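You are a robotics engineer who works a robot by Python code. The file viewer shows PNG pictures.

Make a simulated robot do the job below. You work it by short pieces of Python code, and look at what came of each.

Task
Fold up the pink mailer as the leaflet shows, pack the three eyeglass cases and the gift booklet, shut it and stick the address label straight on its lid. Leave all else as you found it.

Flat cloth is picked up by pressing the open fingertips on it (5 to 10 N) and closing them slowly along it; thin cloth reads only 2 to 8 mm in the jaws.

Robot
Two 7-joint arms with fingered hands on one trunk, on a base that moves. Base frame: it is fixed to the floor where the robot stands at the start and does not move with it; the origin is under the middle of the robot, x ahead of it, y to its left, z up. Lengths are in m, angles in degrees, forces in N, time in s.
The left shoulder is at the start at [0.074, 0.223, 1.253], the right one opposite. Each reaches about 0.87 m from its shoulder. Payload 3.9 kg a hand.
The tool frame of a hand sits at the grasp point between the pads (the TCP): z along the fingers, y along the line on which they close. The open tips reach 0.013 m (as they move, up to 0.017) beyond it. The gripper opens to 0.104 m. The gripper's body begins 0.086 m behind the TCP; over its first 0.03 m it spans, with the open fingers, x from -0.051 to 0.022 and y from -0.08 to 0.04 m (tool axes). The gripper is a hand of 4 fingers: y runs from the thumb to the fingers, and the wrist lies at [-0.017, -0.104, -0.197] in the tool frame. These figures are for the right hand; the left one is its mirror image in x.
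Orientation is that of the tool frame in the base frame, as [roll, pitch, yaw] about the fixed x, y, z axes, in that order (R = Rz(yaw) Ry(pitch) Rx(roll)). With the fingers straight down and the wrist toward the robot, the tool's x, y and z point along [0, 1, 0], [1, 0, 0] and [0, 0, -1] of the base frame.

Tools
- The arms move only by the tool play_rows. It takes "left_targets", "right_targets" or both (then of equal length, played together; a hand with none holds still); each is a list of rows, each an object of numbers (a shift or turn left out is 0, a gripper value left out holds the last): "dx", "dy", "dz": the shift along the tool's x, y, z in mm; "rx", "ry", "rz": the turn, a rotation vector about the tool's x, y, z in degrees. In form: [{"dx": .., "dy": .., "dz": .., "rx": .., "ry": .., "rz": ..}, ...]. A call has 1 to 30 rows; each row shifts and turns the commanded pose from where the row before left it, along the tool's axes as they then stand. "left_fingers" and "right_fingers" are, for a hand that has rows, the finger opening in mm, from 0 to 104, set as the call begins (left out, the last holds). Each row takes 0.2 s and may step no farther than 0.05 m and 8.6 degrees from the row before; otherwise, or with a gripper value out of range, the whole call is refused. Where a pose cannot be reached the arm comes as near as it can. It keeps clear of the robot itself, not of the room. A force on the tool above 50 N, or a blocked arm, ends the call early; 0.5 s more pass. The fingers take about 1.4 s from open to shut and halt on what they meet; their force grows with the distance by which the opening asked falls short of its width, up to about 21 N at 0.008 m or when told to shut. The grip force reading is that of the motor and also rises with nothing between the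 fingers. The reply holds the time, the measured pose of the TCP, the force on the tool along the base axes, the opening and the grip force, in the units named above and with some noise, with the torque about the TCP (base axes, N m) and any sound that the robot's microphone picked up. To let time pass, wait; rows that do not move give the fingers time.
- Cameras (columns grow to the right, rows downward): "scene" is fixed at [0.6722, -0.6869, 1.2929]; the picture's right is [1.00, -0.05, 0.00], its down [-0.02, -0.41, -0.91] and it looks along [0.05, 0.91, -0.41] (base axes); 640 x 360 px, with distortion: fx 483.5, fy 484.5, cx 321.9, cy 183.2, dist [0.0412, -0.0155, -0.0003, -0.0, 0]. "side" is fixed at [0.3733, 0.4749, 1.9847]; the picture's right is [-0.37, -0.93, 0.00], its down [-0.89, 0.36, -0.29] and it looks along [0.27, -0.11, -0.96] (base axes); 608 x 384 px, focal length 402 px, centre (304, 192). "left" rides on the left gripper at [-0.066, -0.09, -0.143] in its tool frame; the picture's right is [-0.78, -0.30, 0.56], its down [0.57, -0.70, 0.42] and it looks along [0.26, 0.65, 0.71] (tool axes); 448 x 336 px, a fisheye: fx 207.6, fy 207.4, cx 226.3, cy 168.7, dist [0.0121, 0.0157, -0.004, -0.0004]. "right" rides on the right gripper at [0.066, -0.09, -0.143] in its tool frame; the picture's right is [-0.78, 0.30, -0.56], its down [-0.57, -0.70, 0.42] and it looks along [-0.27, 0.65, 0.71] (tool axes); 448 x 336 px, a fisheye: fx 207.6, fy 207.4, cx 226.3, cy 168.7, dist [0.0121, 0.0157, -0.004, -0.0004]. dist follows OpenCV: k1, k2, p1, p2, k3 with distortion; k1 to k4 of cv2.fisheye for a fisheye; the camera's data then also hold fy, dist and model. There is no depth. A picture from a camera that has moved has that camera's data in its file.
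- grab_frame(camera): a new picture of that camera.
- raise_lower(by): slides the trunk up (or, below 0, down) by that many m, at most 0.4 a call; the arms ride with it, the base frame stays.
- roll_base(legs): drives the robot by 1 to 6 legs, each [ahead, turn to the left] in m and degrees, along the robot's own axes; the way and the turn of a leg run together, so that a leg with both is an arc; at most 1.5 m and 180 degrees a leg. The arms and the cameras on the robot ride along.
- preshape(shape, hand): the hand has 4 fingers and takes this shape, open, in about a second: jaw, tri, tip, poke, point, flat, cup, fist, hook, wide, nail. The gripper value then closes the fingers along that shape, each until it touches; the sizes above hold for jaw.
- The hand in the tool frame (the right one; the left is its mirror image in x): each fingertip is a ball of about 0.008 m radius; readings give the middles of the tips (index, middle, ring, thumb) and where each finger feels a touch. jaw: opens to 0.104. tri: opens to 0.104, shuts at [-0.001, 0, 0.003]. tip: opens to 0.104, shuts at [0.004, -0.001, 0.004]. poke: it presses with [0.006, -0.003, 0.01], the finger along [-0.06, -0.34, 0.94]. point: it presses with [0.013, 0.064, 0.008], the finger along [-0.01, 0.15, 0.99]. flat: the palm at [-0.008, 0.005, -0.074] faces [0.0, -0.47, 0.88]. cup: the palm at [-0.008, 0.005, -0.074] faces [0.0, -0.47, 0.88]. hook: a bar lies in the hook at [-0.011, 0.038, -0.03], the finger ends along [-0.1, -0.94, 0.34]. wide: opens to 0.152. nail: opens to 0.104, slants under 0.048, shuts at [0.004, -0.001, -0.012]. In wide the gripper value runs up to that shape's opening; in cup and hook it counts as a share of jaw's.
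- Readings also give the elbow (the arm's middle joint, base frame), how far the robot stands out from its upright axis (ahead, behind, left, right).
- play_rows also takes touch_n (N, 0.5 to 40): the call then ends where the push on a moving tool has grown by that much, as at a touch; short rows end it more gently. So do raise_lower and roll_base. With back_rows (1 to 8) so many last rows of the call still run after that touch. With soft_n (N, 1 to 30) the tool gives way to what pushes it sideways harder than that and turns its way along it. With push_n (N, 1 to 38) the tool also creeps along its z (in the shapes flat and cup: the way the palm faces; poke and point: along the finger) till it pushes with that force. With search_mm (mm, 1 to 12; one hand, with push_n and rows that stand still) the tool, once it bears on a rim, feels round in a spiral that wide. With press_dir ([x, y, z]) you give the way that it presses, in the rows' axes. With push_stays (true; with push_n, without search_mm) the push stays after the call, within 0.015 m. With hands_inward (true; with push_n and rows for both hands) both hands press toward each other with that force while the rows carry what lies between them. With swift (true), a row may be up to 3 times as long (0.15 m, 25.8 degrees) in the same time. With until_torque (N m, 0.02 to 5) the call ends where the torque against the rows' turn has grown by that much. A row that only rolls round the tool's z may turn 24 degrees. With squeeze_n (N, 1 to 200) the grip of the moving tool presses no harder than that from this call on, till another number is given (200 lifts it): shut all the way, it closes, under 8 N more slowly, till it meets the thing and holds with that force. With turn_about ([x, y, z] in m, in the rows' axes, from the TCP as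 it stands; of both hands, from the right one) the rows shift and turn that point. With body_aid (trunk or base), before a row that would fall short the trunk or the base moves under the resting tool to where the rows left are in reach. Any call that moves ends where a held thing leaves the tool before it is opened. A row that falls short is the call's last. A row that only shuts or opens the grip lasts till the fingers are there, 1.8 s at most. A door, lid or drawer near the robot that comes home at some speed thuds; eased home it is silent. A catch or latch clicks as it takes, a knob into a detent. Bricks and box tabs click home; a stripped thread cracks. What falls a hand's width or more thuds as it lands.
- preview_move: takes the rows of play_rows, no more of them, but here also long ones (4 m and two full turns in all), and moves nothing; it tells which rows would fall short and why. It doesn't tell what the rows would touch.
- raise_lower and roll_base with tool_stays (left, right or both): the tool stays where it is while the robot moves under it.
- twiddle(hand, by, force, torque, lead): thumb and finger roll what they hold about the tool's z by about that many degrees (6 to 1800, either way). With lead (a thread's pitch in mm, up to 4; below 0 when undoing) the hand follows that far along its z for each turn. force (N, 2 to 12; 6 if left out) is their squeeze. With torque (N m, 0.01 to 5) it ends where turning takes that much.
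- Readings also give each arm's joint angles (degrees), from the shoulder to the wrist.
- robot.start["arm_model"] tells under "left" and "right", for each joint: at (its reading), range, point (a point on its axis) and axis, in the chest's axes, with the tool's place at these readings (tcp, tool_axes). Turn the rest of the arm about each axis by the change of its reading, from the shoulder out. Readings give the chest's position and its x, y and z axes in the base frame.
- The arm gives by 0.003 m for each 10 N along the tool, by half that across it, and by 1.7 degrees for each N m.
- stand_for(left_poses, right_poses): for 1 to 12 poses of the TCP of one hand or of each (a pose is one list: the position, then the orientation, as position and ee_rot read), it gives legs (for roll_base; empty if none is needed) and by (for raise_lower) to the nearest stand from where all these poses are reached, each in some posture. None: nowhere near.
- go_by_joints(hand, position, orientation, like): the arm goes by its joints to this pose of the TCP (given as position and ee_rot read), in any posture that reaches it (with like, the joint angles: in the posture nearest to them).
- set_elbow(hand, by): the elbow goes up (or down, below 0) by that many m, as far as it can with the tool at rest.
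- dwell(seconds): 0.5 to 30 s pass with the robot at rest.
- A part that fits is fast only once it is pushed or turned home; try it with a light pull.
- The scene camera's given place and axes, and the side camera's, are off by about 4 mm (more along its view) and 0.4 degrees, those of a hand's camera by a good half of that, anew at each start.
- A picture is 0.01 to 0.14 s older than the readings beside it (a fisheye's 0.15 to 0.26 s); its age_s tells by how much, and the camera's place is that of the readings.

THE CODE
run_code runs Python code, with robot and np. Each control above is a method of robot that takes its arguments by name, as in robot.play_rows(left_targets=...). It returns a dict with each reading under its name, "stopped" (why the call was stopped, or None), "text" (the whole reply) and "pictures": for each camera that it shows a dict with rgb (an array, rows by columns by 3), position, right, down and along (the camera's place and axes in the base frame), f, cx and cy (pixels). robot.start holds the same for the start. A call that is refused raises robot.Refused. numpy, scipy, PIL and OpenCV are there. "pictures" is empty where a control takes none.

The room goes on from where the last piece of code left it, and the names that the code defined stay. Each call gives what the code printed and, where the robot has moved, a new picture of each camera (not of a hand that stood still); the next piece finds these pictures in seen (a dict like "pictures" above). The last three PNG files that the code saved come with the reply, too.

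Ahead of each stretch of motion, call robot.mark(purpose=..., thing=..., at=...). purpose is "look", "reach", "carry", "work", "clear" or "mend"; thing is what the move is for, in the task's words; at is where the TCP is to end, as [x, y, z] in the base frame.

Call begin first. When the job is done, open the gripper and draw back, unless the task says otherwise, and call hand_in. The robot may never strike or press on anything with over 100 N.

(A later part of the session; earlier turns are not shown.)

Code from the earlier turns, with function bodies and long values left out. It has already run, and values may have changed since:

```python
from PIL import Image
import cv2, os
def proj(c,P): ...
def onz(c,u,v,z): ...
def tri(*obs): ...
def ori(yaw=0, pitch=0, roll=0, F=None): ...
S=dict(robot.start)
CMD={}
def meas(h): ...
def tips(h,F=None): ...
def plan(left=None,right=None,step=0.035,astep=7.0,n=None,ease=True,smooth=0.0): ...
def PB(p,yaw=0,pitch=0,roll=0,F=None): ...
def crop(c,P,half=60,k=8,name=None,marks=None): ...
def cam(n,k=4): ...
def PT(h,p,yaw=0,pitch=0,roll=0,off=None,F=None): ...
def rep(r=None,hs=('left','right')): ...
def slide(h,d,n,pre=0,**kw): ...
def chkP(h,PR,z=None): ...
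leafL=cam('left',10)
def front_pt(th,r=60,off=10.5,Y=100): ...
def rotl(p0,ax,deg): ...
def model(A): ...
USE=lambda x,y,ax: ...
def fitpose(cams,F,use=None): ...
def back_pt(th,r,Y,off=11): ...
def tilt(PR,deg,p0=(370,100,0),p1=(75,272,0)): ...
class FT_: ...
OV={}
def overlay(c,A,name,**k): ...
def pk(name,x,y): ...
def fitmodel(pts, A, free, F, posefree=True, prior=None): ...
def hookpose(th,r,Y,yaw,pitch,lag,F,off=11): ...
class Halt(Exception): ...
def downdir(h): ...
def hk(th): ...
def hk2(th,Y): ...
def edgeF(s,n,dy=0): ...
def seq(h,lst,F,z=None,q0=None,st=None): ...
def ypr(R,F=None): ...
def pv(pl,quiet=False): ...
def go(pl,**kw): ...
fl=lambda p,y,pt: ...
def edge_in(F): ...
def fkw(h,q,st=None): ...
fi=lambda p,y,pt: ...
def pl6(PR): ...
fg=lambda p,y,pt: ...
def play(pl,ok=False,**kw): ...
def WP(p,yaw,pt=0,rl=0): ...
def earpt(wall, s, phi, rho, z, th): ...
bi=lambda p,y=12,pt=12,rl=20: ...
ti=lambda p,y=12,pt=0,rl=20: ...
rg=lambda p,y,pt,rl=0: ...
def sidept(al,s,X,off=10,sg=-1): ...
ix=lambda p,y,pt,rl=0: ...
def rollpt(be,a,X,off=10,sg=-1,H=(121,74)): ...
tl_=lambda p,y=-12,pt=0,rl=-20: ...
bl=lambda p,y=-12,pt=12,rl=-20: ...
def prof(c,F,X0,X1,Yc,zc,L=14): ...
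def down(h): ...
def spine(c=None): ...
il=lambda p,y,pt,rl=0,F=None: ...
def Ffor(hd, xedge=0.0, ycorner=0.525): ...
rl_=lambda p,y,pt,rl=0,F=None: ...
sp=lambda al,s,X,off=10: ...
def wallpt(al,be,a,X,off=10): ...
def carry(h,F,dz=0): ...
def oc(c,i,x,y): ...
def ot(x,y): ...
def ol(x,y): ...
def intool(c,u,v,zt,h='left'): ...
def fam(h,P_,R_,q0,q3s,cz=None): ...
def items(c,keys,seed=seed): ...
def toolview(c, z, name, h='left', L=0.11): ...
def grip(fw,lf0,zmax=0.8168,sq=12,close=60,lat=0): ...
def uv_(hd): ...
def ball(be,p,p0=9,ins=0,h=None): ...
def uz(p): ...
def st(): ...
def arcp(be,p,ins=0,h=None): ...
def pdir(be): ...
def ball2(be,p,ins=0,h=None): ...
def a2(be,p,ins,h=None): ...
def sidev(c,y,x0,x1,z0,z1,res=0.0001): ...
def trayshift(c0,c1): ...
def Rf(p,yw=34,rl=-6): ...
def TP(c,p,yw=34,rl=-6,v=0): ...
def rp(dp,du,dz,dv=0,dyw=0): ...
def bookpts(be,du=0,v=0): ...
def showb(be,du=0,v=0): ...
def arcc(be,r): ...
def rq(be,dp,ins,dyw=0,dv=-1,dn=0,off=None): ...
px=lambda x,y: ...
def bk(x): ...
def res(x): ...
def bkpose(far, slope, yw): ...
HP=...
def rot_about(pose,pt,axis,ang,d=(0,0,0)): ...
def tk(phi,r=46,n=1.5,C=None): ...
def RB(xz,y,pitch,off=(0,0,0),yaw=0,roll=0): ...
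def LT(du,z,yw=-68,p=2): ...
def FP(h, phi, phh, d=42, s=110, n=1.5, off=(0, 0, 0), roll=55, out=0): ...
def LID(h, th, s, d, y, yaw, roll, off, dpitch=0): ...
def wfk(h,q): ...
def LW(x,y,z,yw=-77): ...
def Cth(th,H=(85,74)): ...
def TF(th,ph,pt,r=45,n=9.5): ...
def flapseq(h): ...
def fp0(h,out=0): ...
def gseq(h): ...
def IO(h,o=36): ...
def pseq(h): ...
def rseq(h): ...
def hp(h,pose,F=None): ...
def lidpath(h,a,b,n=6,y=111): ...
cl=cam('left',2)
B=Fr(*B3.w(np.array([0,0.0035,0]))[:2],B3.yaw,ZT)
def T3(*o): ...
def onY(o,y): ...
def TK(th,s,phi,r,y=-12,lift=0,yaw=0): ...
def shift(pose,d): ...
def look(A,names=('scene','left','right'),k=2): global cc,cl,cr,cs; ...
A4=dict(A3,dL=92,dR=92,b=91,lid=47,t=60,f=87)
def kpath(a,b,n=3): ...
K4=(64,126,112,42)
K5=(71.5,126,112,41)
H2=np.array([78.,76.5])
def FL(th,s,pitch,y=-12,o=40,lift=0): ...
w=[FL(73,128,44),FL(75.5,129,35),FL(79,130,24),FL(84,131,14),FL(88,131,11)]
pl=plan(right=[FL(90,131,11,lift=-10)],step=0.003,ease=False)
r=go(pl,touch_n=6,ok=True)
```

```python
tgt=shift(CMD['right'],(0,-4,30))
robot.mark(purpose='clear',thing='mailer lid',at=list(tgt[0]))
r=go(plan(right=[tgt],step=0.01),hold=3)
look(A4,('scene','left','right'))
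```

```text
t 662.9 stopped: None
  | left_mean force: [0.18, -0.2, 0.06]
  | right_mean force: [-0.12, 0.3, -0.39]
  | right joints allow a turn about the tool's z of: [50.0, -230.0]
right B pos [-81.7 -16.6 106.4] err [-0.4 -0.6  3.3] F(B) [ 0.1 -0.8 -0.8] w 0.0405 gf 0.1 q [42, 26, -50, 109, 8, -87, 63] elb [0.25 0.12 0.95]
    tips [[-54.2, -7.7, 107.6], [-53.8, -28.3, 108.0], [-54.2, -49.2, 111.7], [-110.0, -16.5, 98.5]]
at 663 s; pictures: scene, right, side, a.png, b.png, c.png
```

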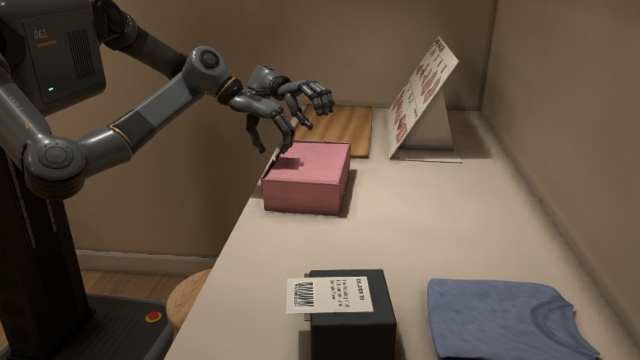

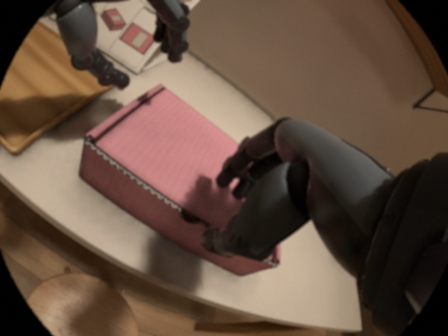

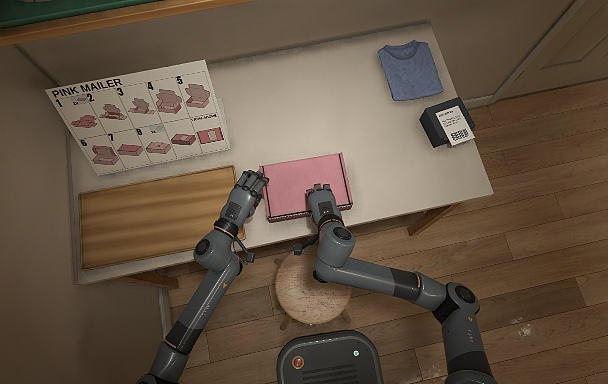

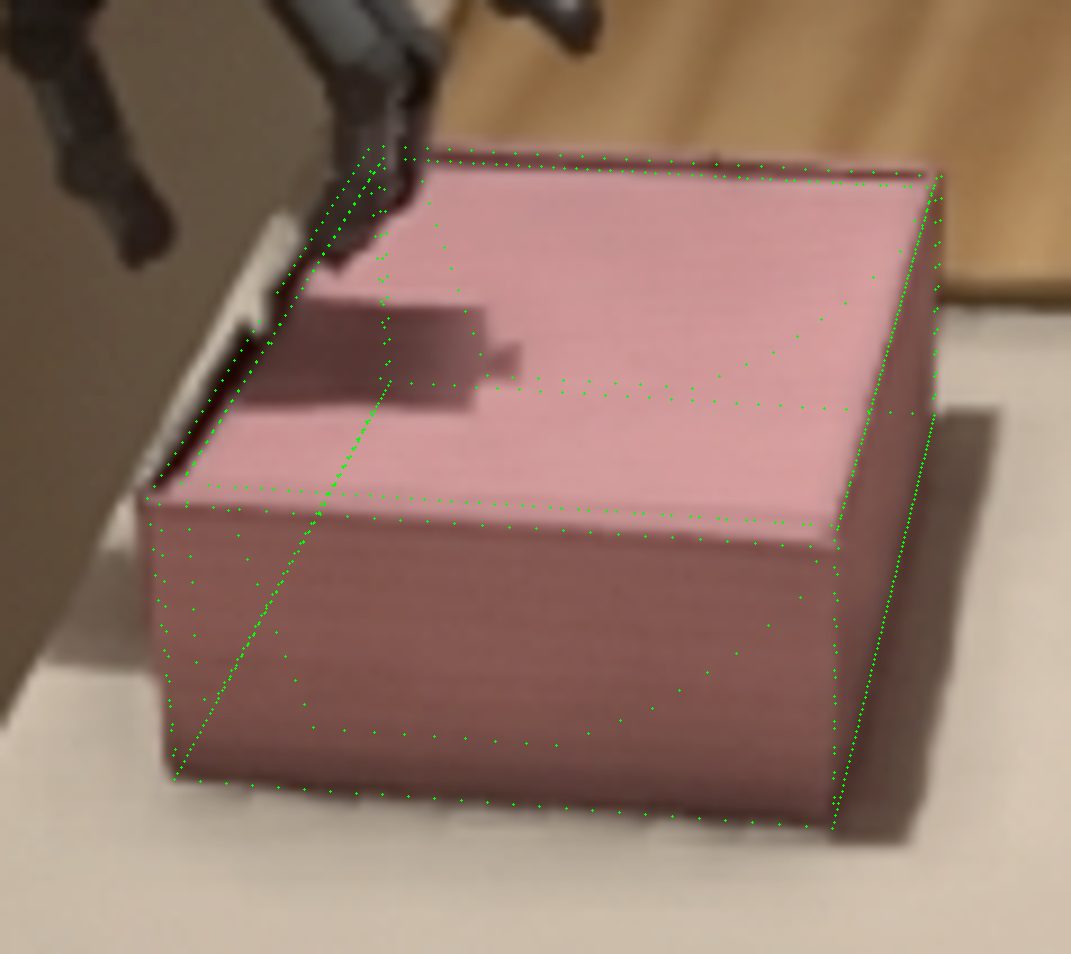

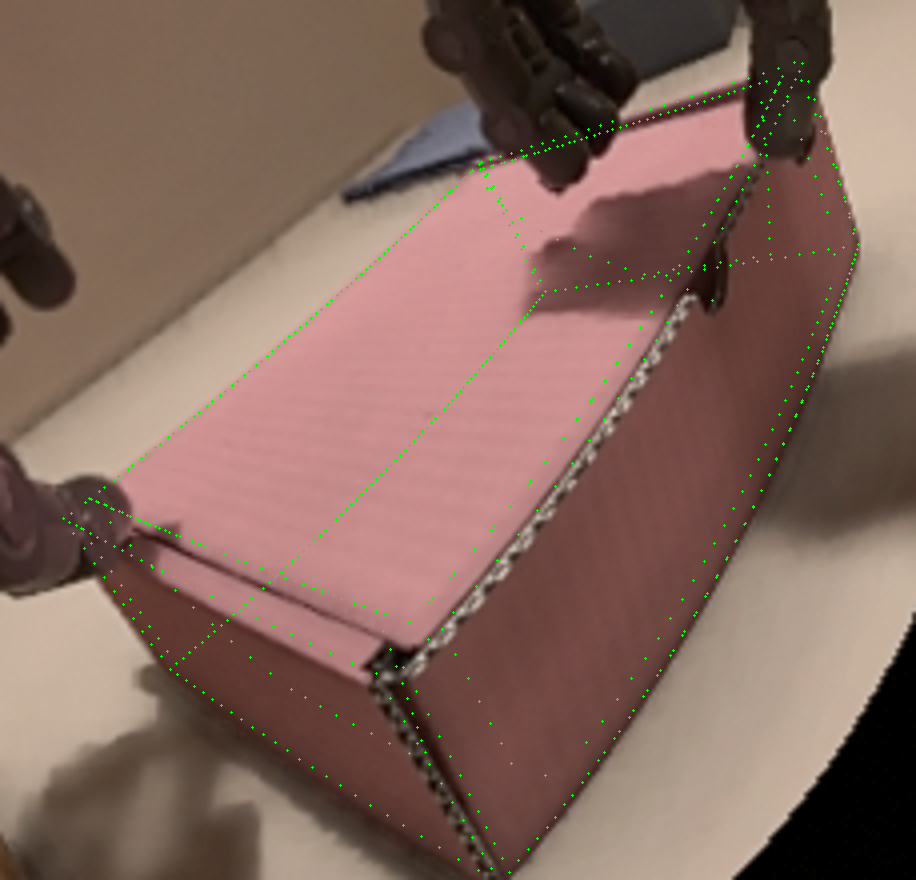

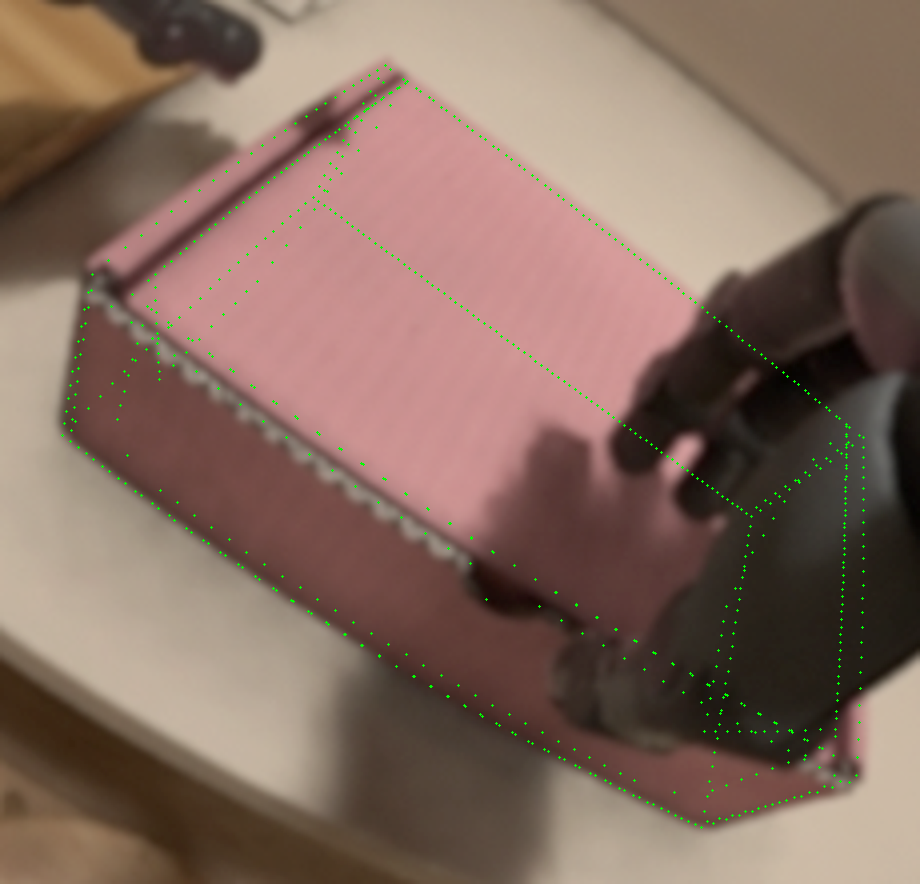

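```python
print(type(leafL), getattr(leafL,'shape',None), getattr(leafL,'size',None))
im=leafL if isinstance(leafL,Image.Image) else Image.fromarray(leafL) if isinstance(leafL,np.ndarray) else None
if im is not None: im.save('a.png')
cs=cam('side',6); cc=cam('scene',6)
PL=np.array([0.71,-0.148,0.88])
crop(cc,PL+[0.02,0,-0.03],half=75,k=8,name='b.png'); crop(cs,PL,half=44,k=12,name='c.png')
```

```text
<class 'dict'> None None
at 663 s; pictures: b.png, c.png
```

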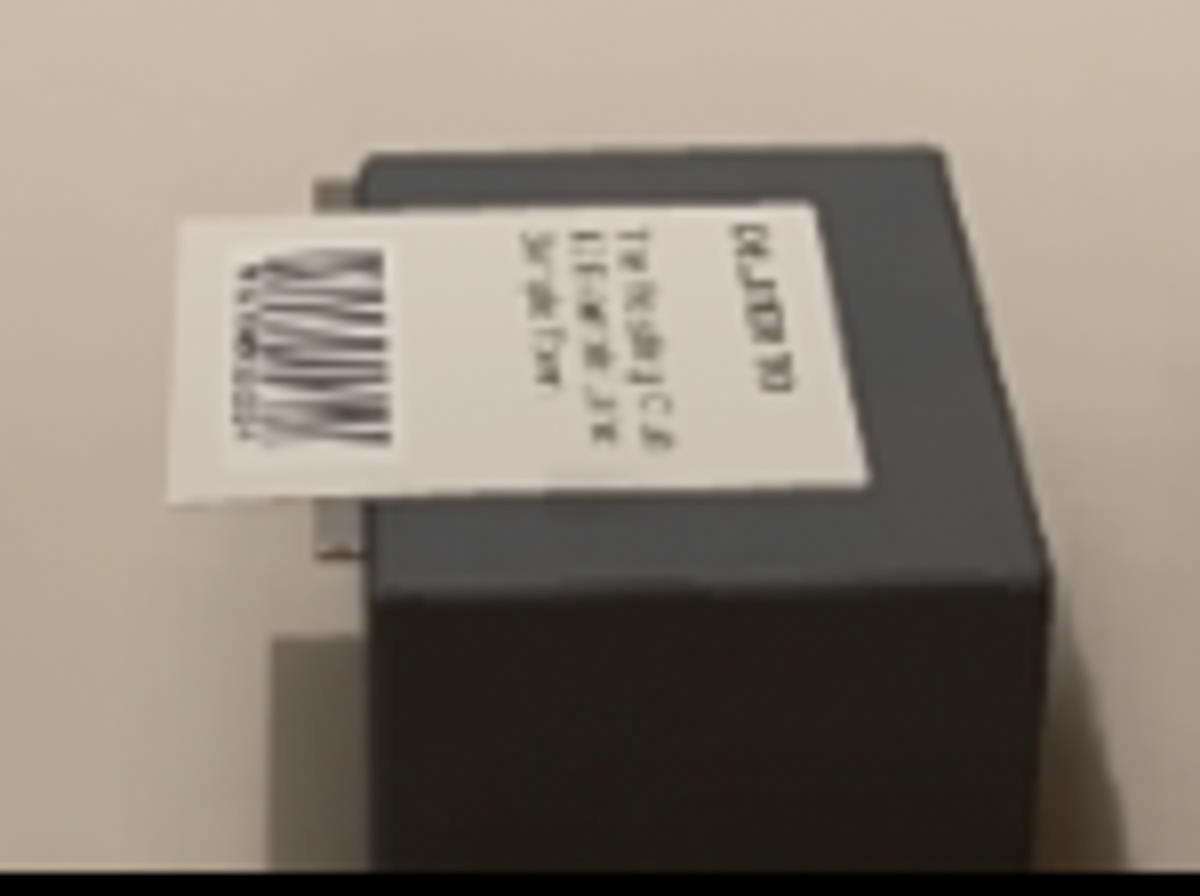

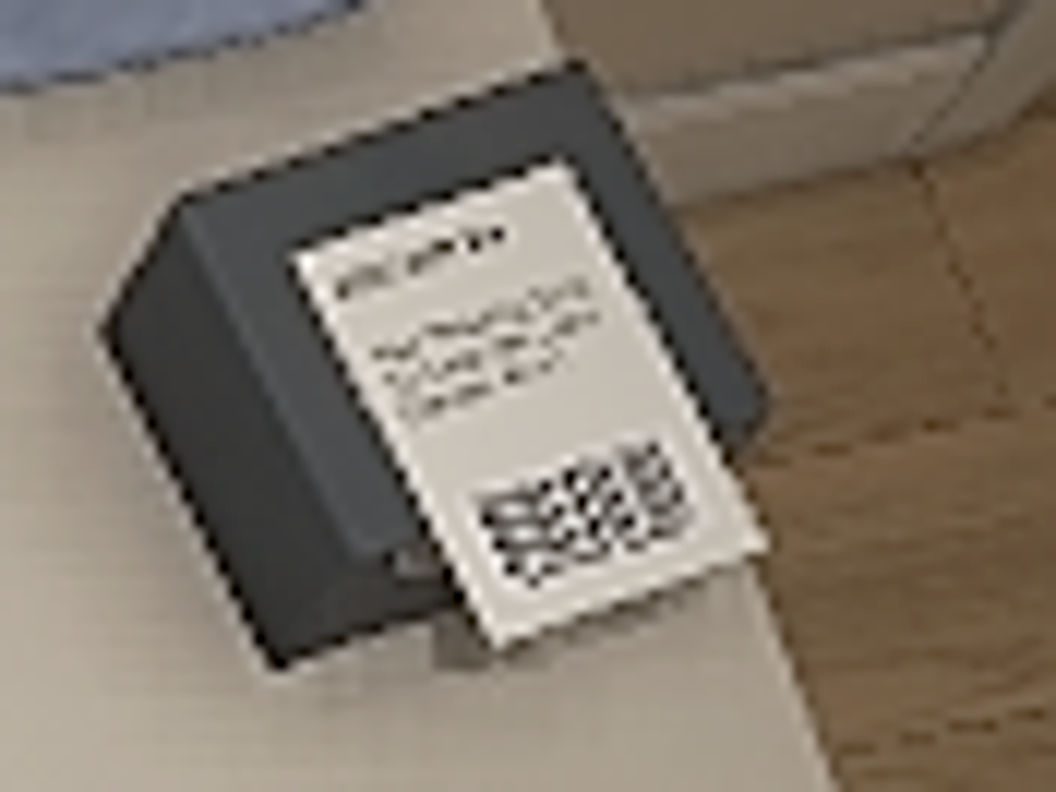

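```python
_,ob=crop(cc,PL+[0.02,0,-0.03],half=75,k=8); _,oc=crop(cs,PL,half=44,k=12)
OV['lb']=(cc,)+ob; OV['lc']=(cs,)+oc
def TW(*o):
    r=tri(*o); p=r[0] if isinstance(r,tuple) else r
    print(p.round(4), [ (proj(c,p)[0]-[u,v]).round(1) for c,u,v in o]); return p
LC=np.array([TW(pk('lb',179,219),pk('lc',497,652)),TW(pk('lb',166,505),pk('lc',772,546)),TW(pk('lb',873,485),pk('lc',563,159)),TW(pk('lb',814,202),pk('lc',291,256))])
print([np.linalg.norm(LC[i]-LC[(i+1)%4]).round(4) for i in range(4)])
print('box',TW(pk('lb',365,156),pk('lc',360,560)),TW(pk('lb',372,597),pk('lc',772,410)),TW(pk('lb',1050,578),pk('lc',583,60)),TW(pk('lb',943,147),pk('lc',180,203)))
print('peel',TW(pk('lb',314,180),pk('lc',400,577)))
print(leafL.keys())
a=leafL['rgb']; Image.fromarray(a).resize((a.shape[1]*3,a.shape[0]*3),Image.BICUBIC).save('a.png')
a=cs['rgb'][100:160,160:240]; Image.fromarray(a).resize((a.shape[1]*14,a.shape[0]*14),Image.BICUBIC).save('b.png')
a=cl['rgb'][200:336,0:230]; Image.fromarray((255*(a/255.)**0.6).astype(np.uint8)).resize((a.shape[1]*5,a.shape[0]*5),Image.BICUBIC).save('c.png')
```

```text
[ 0.6557 -0.1106  0.8754] [array([-0.8,  0.2]), array([-0.2, -0.3])]
[ 0.6549 -0.1878  0.8759] [array([-0.4,  0.1]), array([-0.1, -0.1])]
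[ 0.7698 -0.1899  0.8767] [array([-0.1,  0. ]), array([ 0., -0.])]
[ 0.7712 -0.1126  0.8763] [array([-0.1,  0.1]), array([ 0., -0.])]
[np.float64(0.0772), np.float64(0.115), np.float64(0.0773), np.float64(0.1155)]
[ 0.6903 -0.0911  0.8741] [array([-0.4,  0.1]), array([-0.1, -0.2])]
[ 0.6881 -0.2076  0.8731] [array([ 0.1, -0. ]), array([0.1, 0.1])]
[ 0.7947 -0.21    0.8739] [array([-0.3,  0.1]), array([-0. , -0.1])]
[ 0.797  -0.0943  0.8742] [array([-0.7,  0.3]), array([-0.1, -0.3])]
box [ 0.6903 -0.0911  0.8741] [ 0.6881 -0.2076  0.8731] [ 0.7947 -0.21    0.8739] [ 0.797  -0.0943  0.8742]
[ 0.6815 -0.0981  0.8744] [array([ 0.1, -0. ]), array([0.1, 0.1])]
peel [ 0.6815 -0.0981  0.8744]
dict_keys(['position', 'right', 'down', 'along', 'f', 'cx', 'cy', 'fy', 'dist', 'model', 'age_s', 'rgb'])
at 663 s; pictures: a.png, b.png, c.png
```

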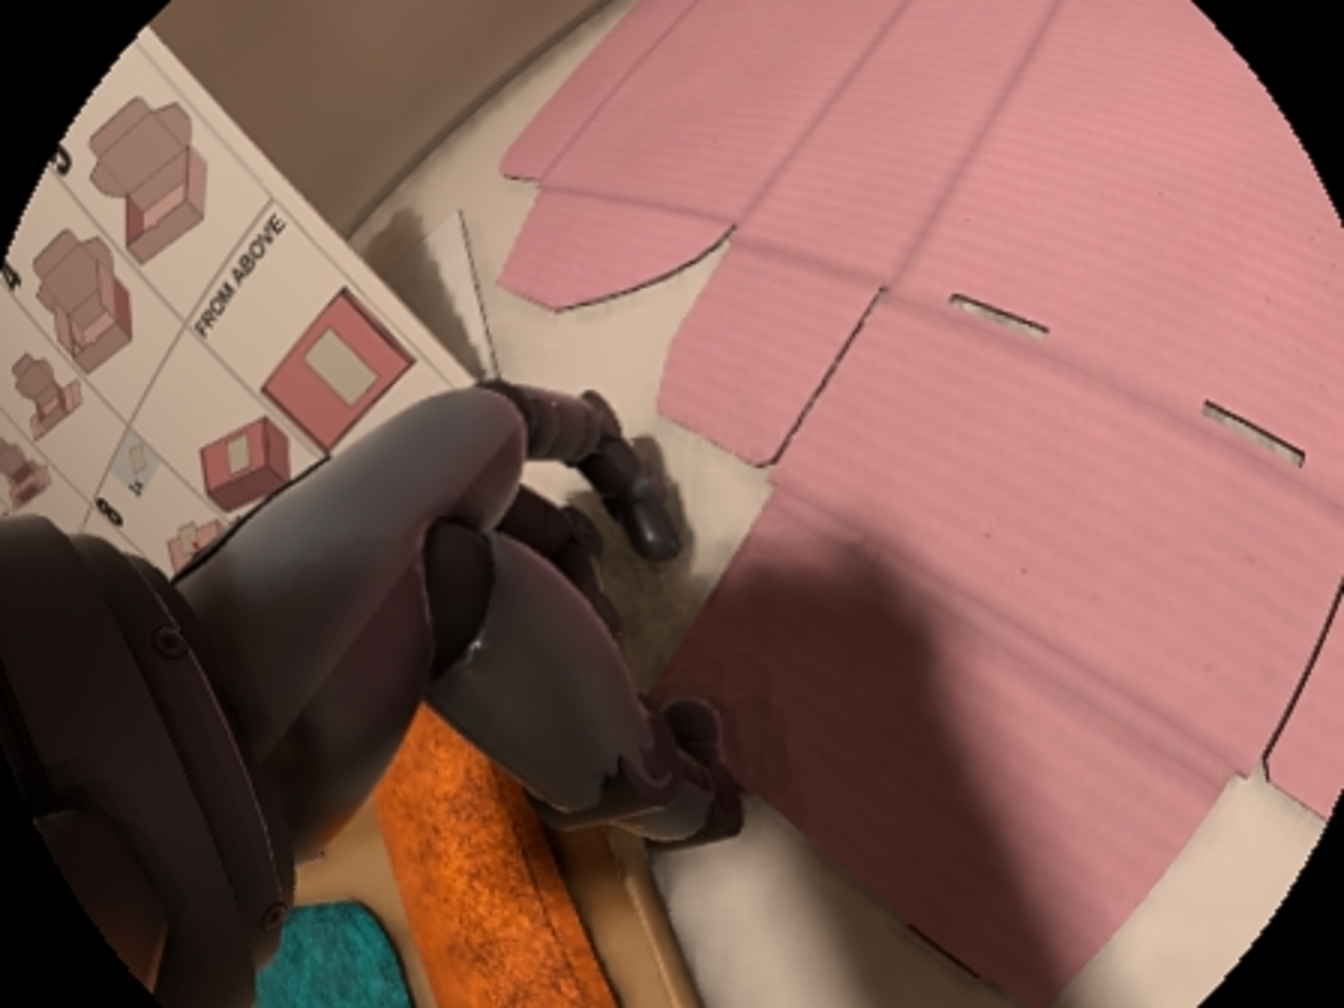

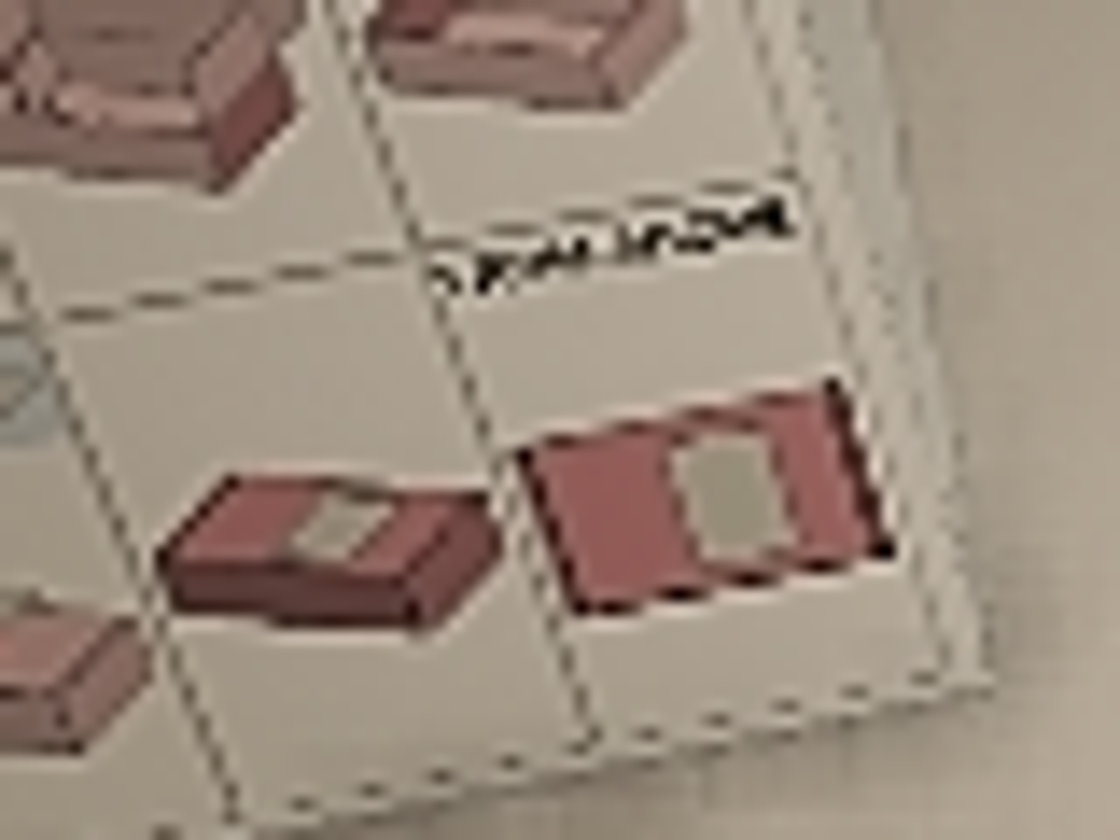

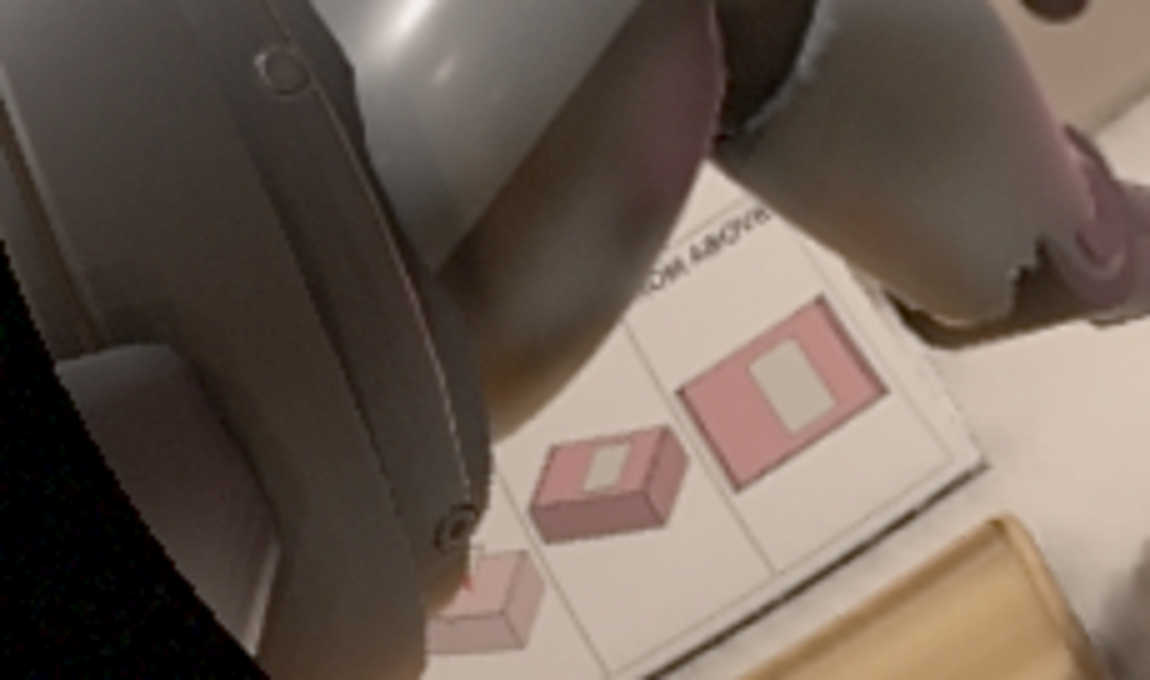

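```python
def und(c,uv):
    o=[]
    for u,v in uv:
        p=onz(c,u,v,0.5) ; d=p-np.array(c['position']); 
        d=np.array([d@c['right'],d@c['down'],d@c['along']]); o.append(d[:2]/d[2])
    return np.array(o,np.float32)
a=leafL['rgb'][85:160,80:145]; Image.fromarray(a).resize((a.shape[1]*14,a.shape[0]*14),Image.BICUBIC).save('a.png')
def WR(p,yaw,pitch,roll=0,off=(0,0,0)):
    R=ori(yaw,pitch,roll); return (np.array(p,float)-R@np.array(off),R)
G=np.array([0.667,-0.149,0.876])
for yaw in (-12,-16,-20):
    print(yaw)
    seq('right',[WR((0.60,0.1,0.95),-15,45),WR(G+[-0.05,0.015,0.012],yaw,72),WR(G,yaw,72),WR(G+[-0.02,0,0.05],yaw,72),WR((0.64,0.1,0.96),yaw-5,72),PB((-41,-20,140),yaw+1,68),PB((-41,-20,108),yaw+1,56)],B,q0=S['right_joint angles'])
P,R=WR(G,-16,72)
for k,v in HP.items(): print(k,(P+R@(np.array(v)*[-1,1,1])).round(3))
```

```text
-12
r [ -56. -257.  149.] q [  6.  44. -22. 117. -22. -41.  65.] 0.0 0.0 elb [0.07 0.06 0.92]
r [   9. -483.   88.] q [14. 27.  6. 63. -2. 31. 29.] 0.0 0.0 elb [0.13 0.11 0.9 ]
r [  61. -488.   76.] q [28. 28.  2. 42.  1. 38. 26.] 0.0 0.0 elb [0.19 0.1  0.93]
r [  41. -492.  126.] q [20. 30.  4. 60. -2. 28. 31.] 0.0 0.0 elb [0.15 0.09 0.91]
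r [ -17. -249.  159.] q [  5. -13.   4. 100. -26.   6.  13.] 0.0 0.0 elb [0.12 0.3  0.86]
r [-41. -20. 140.] q [ 14.   1. -35.  85. -97. -48.  97.] 0.0 0.0 elb [0.15 0.25 0.86]
r [-41. -20. 108.] q [ 11.  -4. -32.  86. -85. -45.  83.] 0.0 0.0 elb [0.14 0.28 0.86]
-16
r [ -56. -257.  149.] q [  6.  44. -22. 117. -22. -41.  65.] 0.0 0.0 elb [0.07 0.06 0.92]
r [   9. -483.   88.] q [14. 22. 10. 66. -4. 27. 25.] 0.0 0.0 elb [0.13 0.12 0.89]
r [  61. -488.   76.] q [27. 24.  7. 46. -1. 34. 22.] 0.0 0.0 elb [0.19 0.11 0.92]
r [  41. -492.  126.] q [20. 26.  9. 63. -4. 24. 27.] 0.0 0.0 elb [0.16 0.11 0.9 ]
r [ -17. -249.  159.] q [  6. -20.   7. 100. -27.   6.   7.] 0.0 0.0 elb [0.13 0.33 0.87]
r [-41. -20. 140.] q [ 14.  -2. -34.  82. -99. -51.  96.] 0.0 0.0 elb [0.16 0.26 0.86]
r [-41. -20. 108.] q [ 11.  -8. -31.  84. -89. -48.  84.] 0.0 0.0 elb [0.15 0.29 0.86]
-20
r [ -56. -257.  149.] q [  6.  44. -22. 117. -22. -41.  65.] 0.0 0.0 elb [0.07 0.06 0.92]
r [   9. -483.   88.] q [14. 18. 14. 68. -7. 24. 21.] 0.0 0.0 elb [0.14 0.14 0.88]
r [  61. -488.   76.] q [27. 20. 13. 49. -3. 31. 17.] 0.0 0.0 elb [0.2  0.13 0.91]
r [  41. -492.  126.] q [20. 21. 13. 65. -5. 21. 22.] 0.0 0.0 elb [0.16 0.13 0.9 ]
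r [ -17. -249.  159.] q [  5. -21.   5. 108.  19.   1. -42.] 1.4 1.2 elb [0.13 0.34 0.87]
r [-41. -20. 140.] q [   3.  -21.  -27.  101.   75.   38. -107.] 0.0 0.0 elb [0.12 0.36 0.87]
r [-41. -20. 108.] q [   3.  -21.  -24.  103.   95.   41. -124.] 0.0 0.0 elb [0.12 0.36 0.87]
wrist [ 0.451 -0.105  0.838]
cam [ 0.528 -0.04   0.835]
thumbbase [ 0.565 -0.12   0.826]
thumbbase2 [ 0.537 -0.112  0.836]
thumbIP [ 0.642 -0.145  0.837]
thumbMP [ 0.609 -0.132  0.835]
ringside [ 0.571 -0.174  0.904]
knuck [ 0.626 -0.137  0.937]
tcp [ 0.667 -0.149  0.876]
at 663 s; pictures: a.png
```

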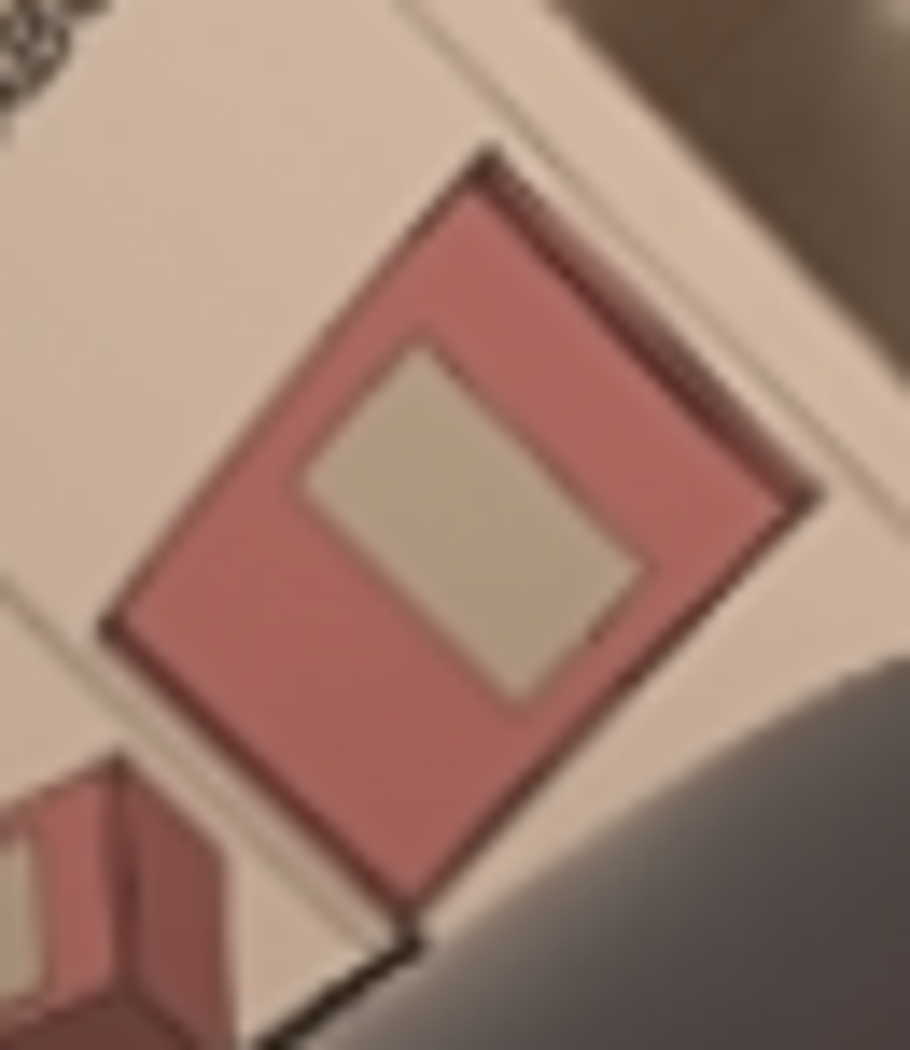

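```python
f=lambda pts:[(80+x/14-.5,85+y/14-.5) for x,y in pts]
bx=und(leafL,f([(98,626),(490,144),(824,494),(408,934)])); lb=und(leafL,f([(290,480),(420,330),(654,567),(518,718)]))
Hh=cv2.getPerspectiveTransform(bx,np.array([[80,124],[80,-124],[-80,-124],[-80,124]],np.float32))
q=cv2.perspectiveTransform(lb[None],Hh)[0]; print(q.round(1),q.mean(0))
for yaw in (-4,-8):
    print(yaw)
    seq('right',[WR((0.60,0.1,0.95),-10,45),WR(G+[-0.05,0.005,0.012],yaw,72),WR(G,yaw,72),WR(G+[-0.02,0,0.05],yaw,72),WR((0.64,0.1,0.96),yaw-5,68),PB((-41,-20,140),yaw+1,62),PB((-41,-20,108),yaw+1,54)],B,q0=S['right_joint angles'])
yaw=-8
pl=plan(right=[PB((-85,-70,140),0,17),WR((0.60,0.08,0.95),-10,45),WR(G+[-0.06,0.02,0.03],yaw,68),WR(G+[-0.045,0.006,0.003],yaw,72),WR(G,yaw,72)],smooth=0.5)
pv(pl)
```

```text
[[ 57.7  20.4]
 [ 56.5 -57.8]
 [-56.4 -59.1]
 [-57.5  22.3]] [  0.0668 -18.5394]
-4
r [ -56. -257.  149.] q [  4.  43. -19. 117. -15. -35.  57.] 0.0 0.0 elb [0.06 0.06 0.92]
r [  11. -493.   88.] q [18. 37. -5. 54.  6. 41. 35.] 0.0 0.0 elb [0.13 0.07 0.93]
r [  61. -488.   76.] q [ 35.  35. -14.  28.   9.  50.  33.] 0.0 0.0 elb [0.21 0.08 0.96]
r [  41. -492.  126.] q [23. 39. -7. 52.  6. 37. 37.] 0.0 0.0 elb [0.15 0.06 0.94]
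r [ -17. -249.  159.] q [  4.   4.  -3. 102. -21.  -0.  25.] 0.0 0.0 elb [0.1  0.23 0.85]
r [-41. -20. 140.] q [ 10.   2. -32.  92. -86. -36.  87.] 0.0 0.0 elb [0.14 0.25 0.86]
r [-41. -20. 108.] q [  9.  -1. -32.  91. -75. -37.  76.] 0.0 0.0 elb [0.13 0.26 0.85]
-8
r [ -56. -257.  149.] q [  4.  43. -19. 117. -15. -35.  57.] 0.0 0.0 elb [0.06 0.06 0.92]
r [  11. -493.   88.] q [16. 34. -1. 58.  4. 36. 31.] 0.0 0.0 elb [0.13 0.08 0.91]
r [  61. -488.   76.] q [30. 32. -7. 37.  7. 43. 29.] 0.0 0.0 elb [0.2  0.08 0.94]
r [  41. -492.  126.] q [21. 36. -2. 57.  4. 32. 33.] 0.0 0.0 elb [0.15 0.07 0.93]
r [ -17. -249.  159.] q [  4.  -3.  -0. 102. -24.  -1.  20.] 0.0 0.0 elb [0.11 0.26 0.85]
r [-41. -20. 140.] q [ 11.  -1. -32.  90. -88. -40.  87.] 0.0 0.0 elb [0.14 0.26 0.86]
r [-41. -20. 108.] q [  9.  -4. -31.  89. -80. -40.  77.] 0.0 0.0 elb [0.13 0.28 0.86]
18 rows; every row is in reach
at 663 s; pictures: scene, side
```

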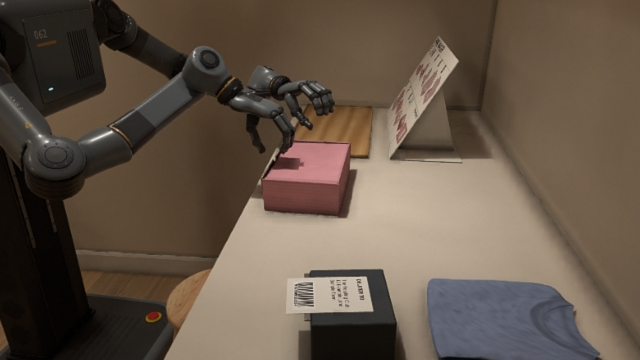

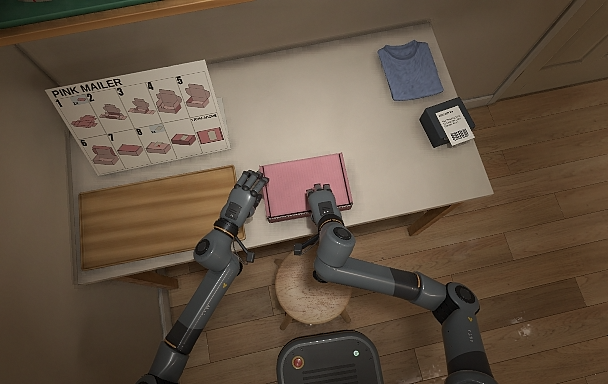

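```python
yaw=-8
robot.mark(purpose='reach',thing='address label',at=list(G))
pl=plan(right=[PB((-85,-70,138),0,17),WR((0.605,0.08,0.945),-10,45),WR(G+[-0.058,0.025,0.028],yaw,67),WR(G+[-0.04,0.005,0.003],yaw,72)],smooth=0.6)
r=go(pl,rf=26,hold=2)
print(meas('right')[0], tips('right').round(4))
cr=cam('right',3); cc=cam('scene',3); cs=cam('side',3)
def markpic(c,P,name,k=3,box=None):
    a=c['rgb']; x0,y0,x1,y1=box or (0,0,a.shape[1],a.shape[0])
    a=np.array(Image.fromarray(a[y0:y1,x0:x1]).resize(((x1-x0)*k,(y1-y0)*k),Image.BICUBIC)); a=(255*(a/255.)**0.75).astype(np.uint8)
    for m in proj(c,P): cv2.drawMarker(a,(int((m[0]-x0+.5)*k),int((m[1]-y0+.5)*k)),(0,255,0),cv2.MARKER_CROSS,9,1)
    Image.fromarray(a).save(name); OV[name]=(c,x0,y0,k)
mk=np.r_[LC,tips('right')]
markpic(cr,mk,'a.png',6,(110,100,310,290)); markpic(cc,mk,'b.png',7,(220,220,400,360))
```

```text
t 666.7 stopped: None
  | left_mean force: [0.07, -0.16, 0.3]
  | right_mean force: [0.06, -0.3, -0.29]
  | right joints allow a turn about the tool's z of: [80.0, -250.0]
right B pos [  18.7 -489.3   81.8] err [-1.7  1.5  3.3] F(B) [0.2 0.8 0. ] w 0.0257 gf 0.0 q [21, 24, 15, 50, -23, 41, 42] elb [0.16 0.11 0.91]
    tips [[27.8, -479.6, 99.8], [29.3, -499.8, 100.9], [27.9, -520.1, 101.6], [14.4, -490.7, 61.3]]
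[ 0.6256 -0.1422  0.8823] [[ 0.6366 -0.1345  0.9003]
 [ 0.6339 -0.1546  0.9014]
 [ 0.6283 -0.1742  0.9021]
 [ 0.6212 -0.1426  0.8618]]
at 667 s; pictures: scene, right, side, a.png, b.png
```

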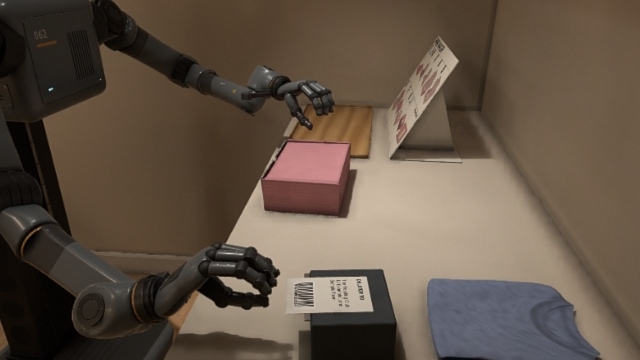

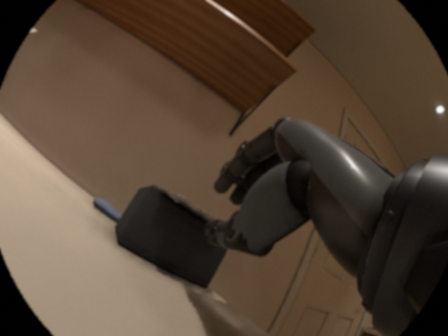

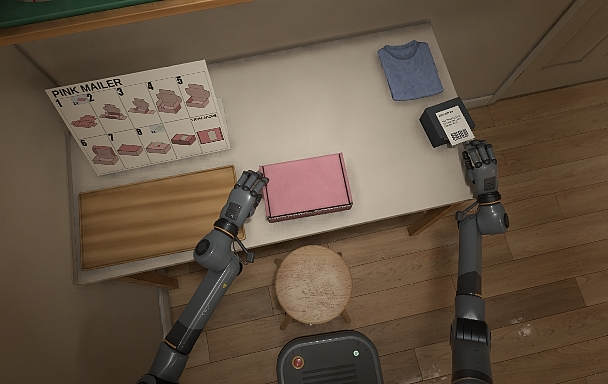

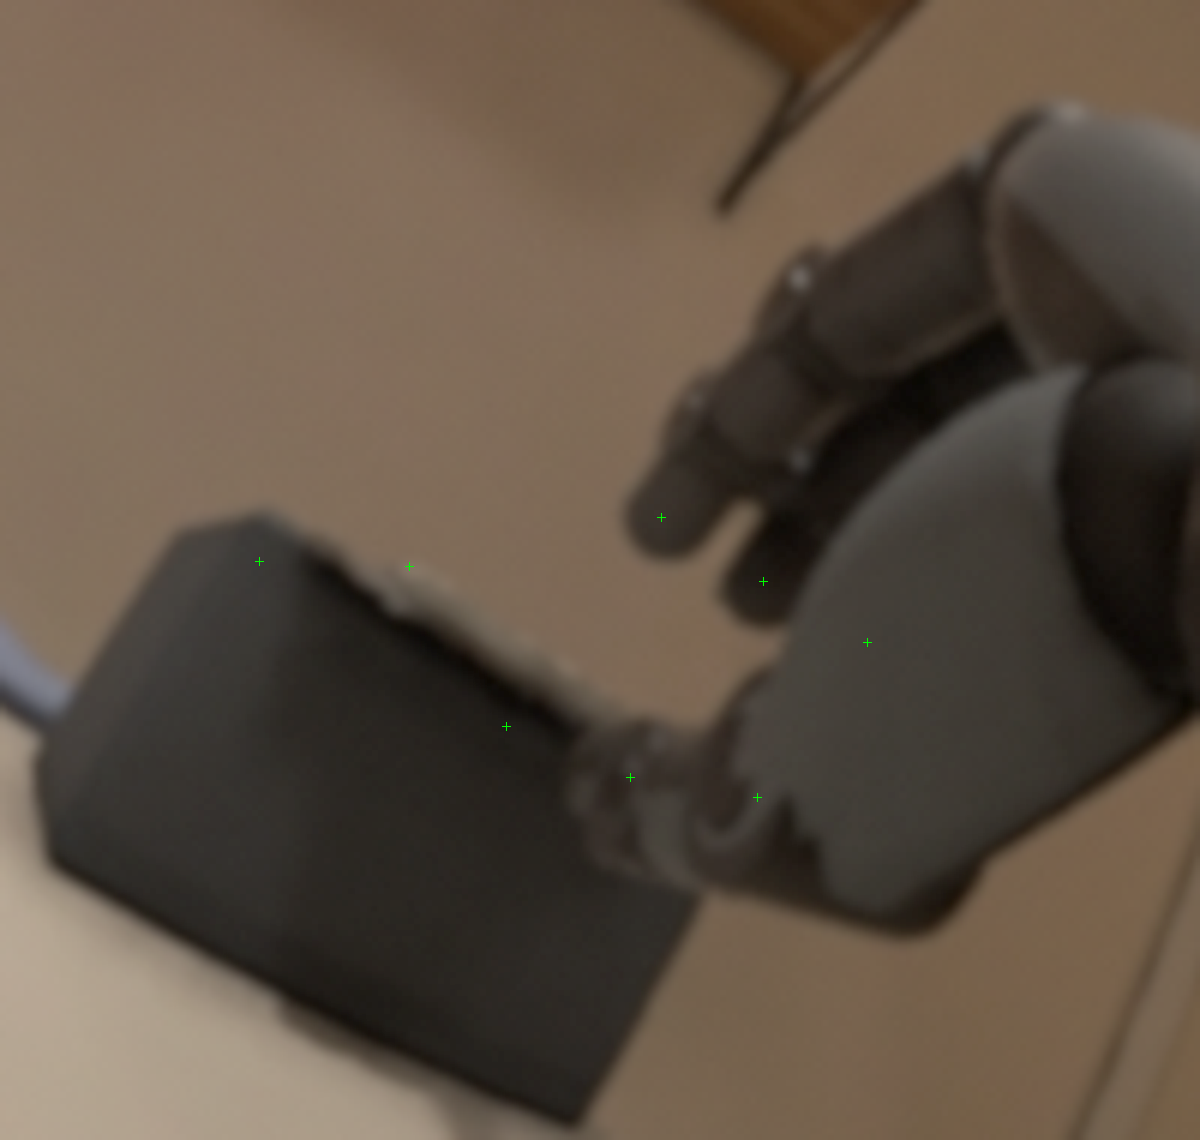

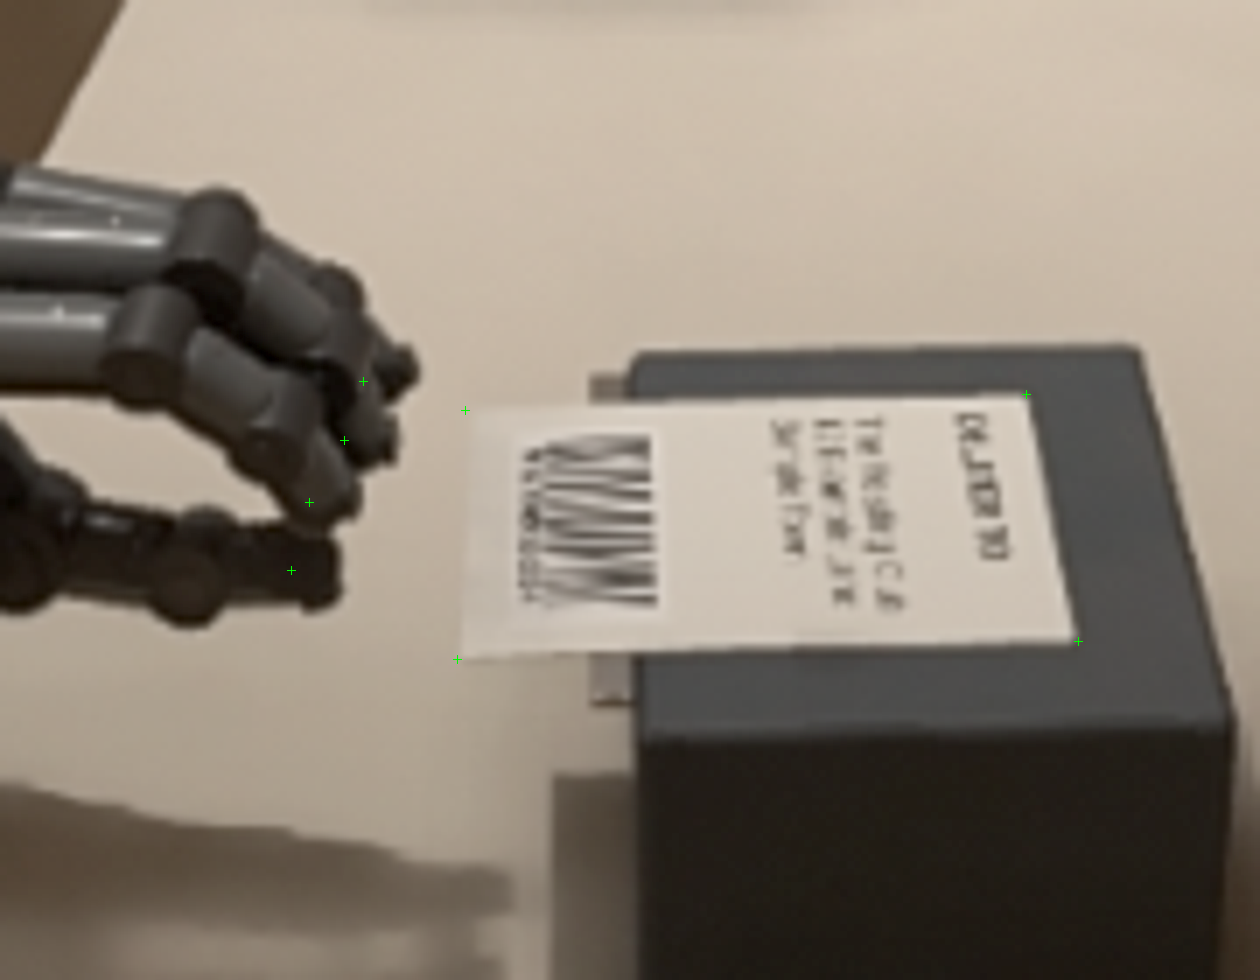

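```python
pl=plan(right=[WR((0.6675,-0.147,0.8755),yaw,72)],step=0.012)
r=go(pl,hold=1)
print(meas('right')[0], tips('right').round(4))
cr=cam('right',3); cc=cam('scene',3)
mk=np.r_[LC,tips('right')]
markpic(cr,mk,'a.png',6,(110,100,310,290)); markpic(cc,mk,'b.png',7,(220,220,400,360))
```

```text
t 668.2 stopped: None
  | right joints allow a turn about the tool's z of: [240.0, -20.0]
right B pos [  59.3 -486.5   78.9] err [-1.3 -1.   3.9] F(B) [ 0.5 -0.1 -0.6] w 0.0257 gf 0.1 q [32, 25, 13, 35, -20, 45, 38] elb [0.21 0.1  0.94]
    tips [[68.6, -476.7, 96.9], [70.0, -497.0, 98.0], [68.5, -517.3, 98.7], [55.0, -487.8, 58.4]]
[ 0.666  -0.1477  0.8794] [[ 0.677  -0.1401  0.8974]
 [ 0.6743 -0.1602  0.8985]
 [ 0.6686 -0.1798  0.8992]
 [ 0.6615 -0.1481  0.8589]]
at 668 s; pictures: scene, right, side, a.png, b.png
```

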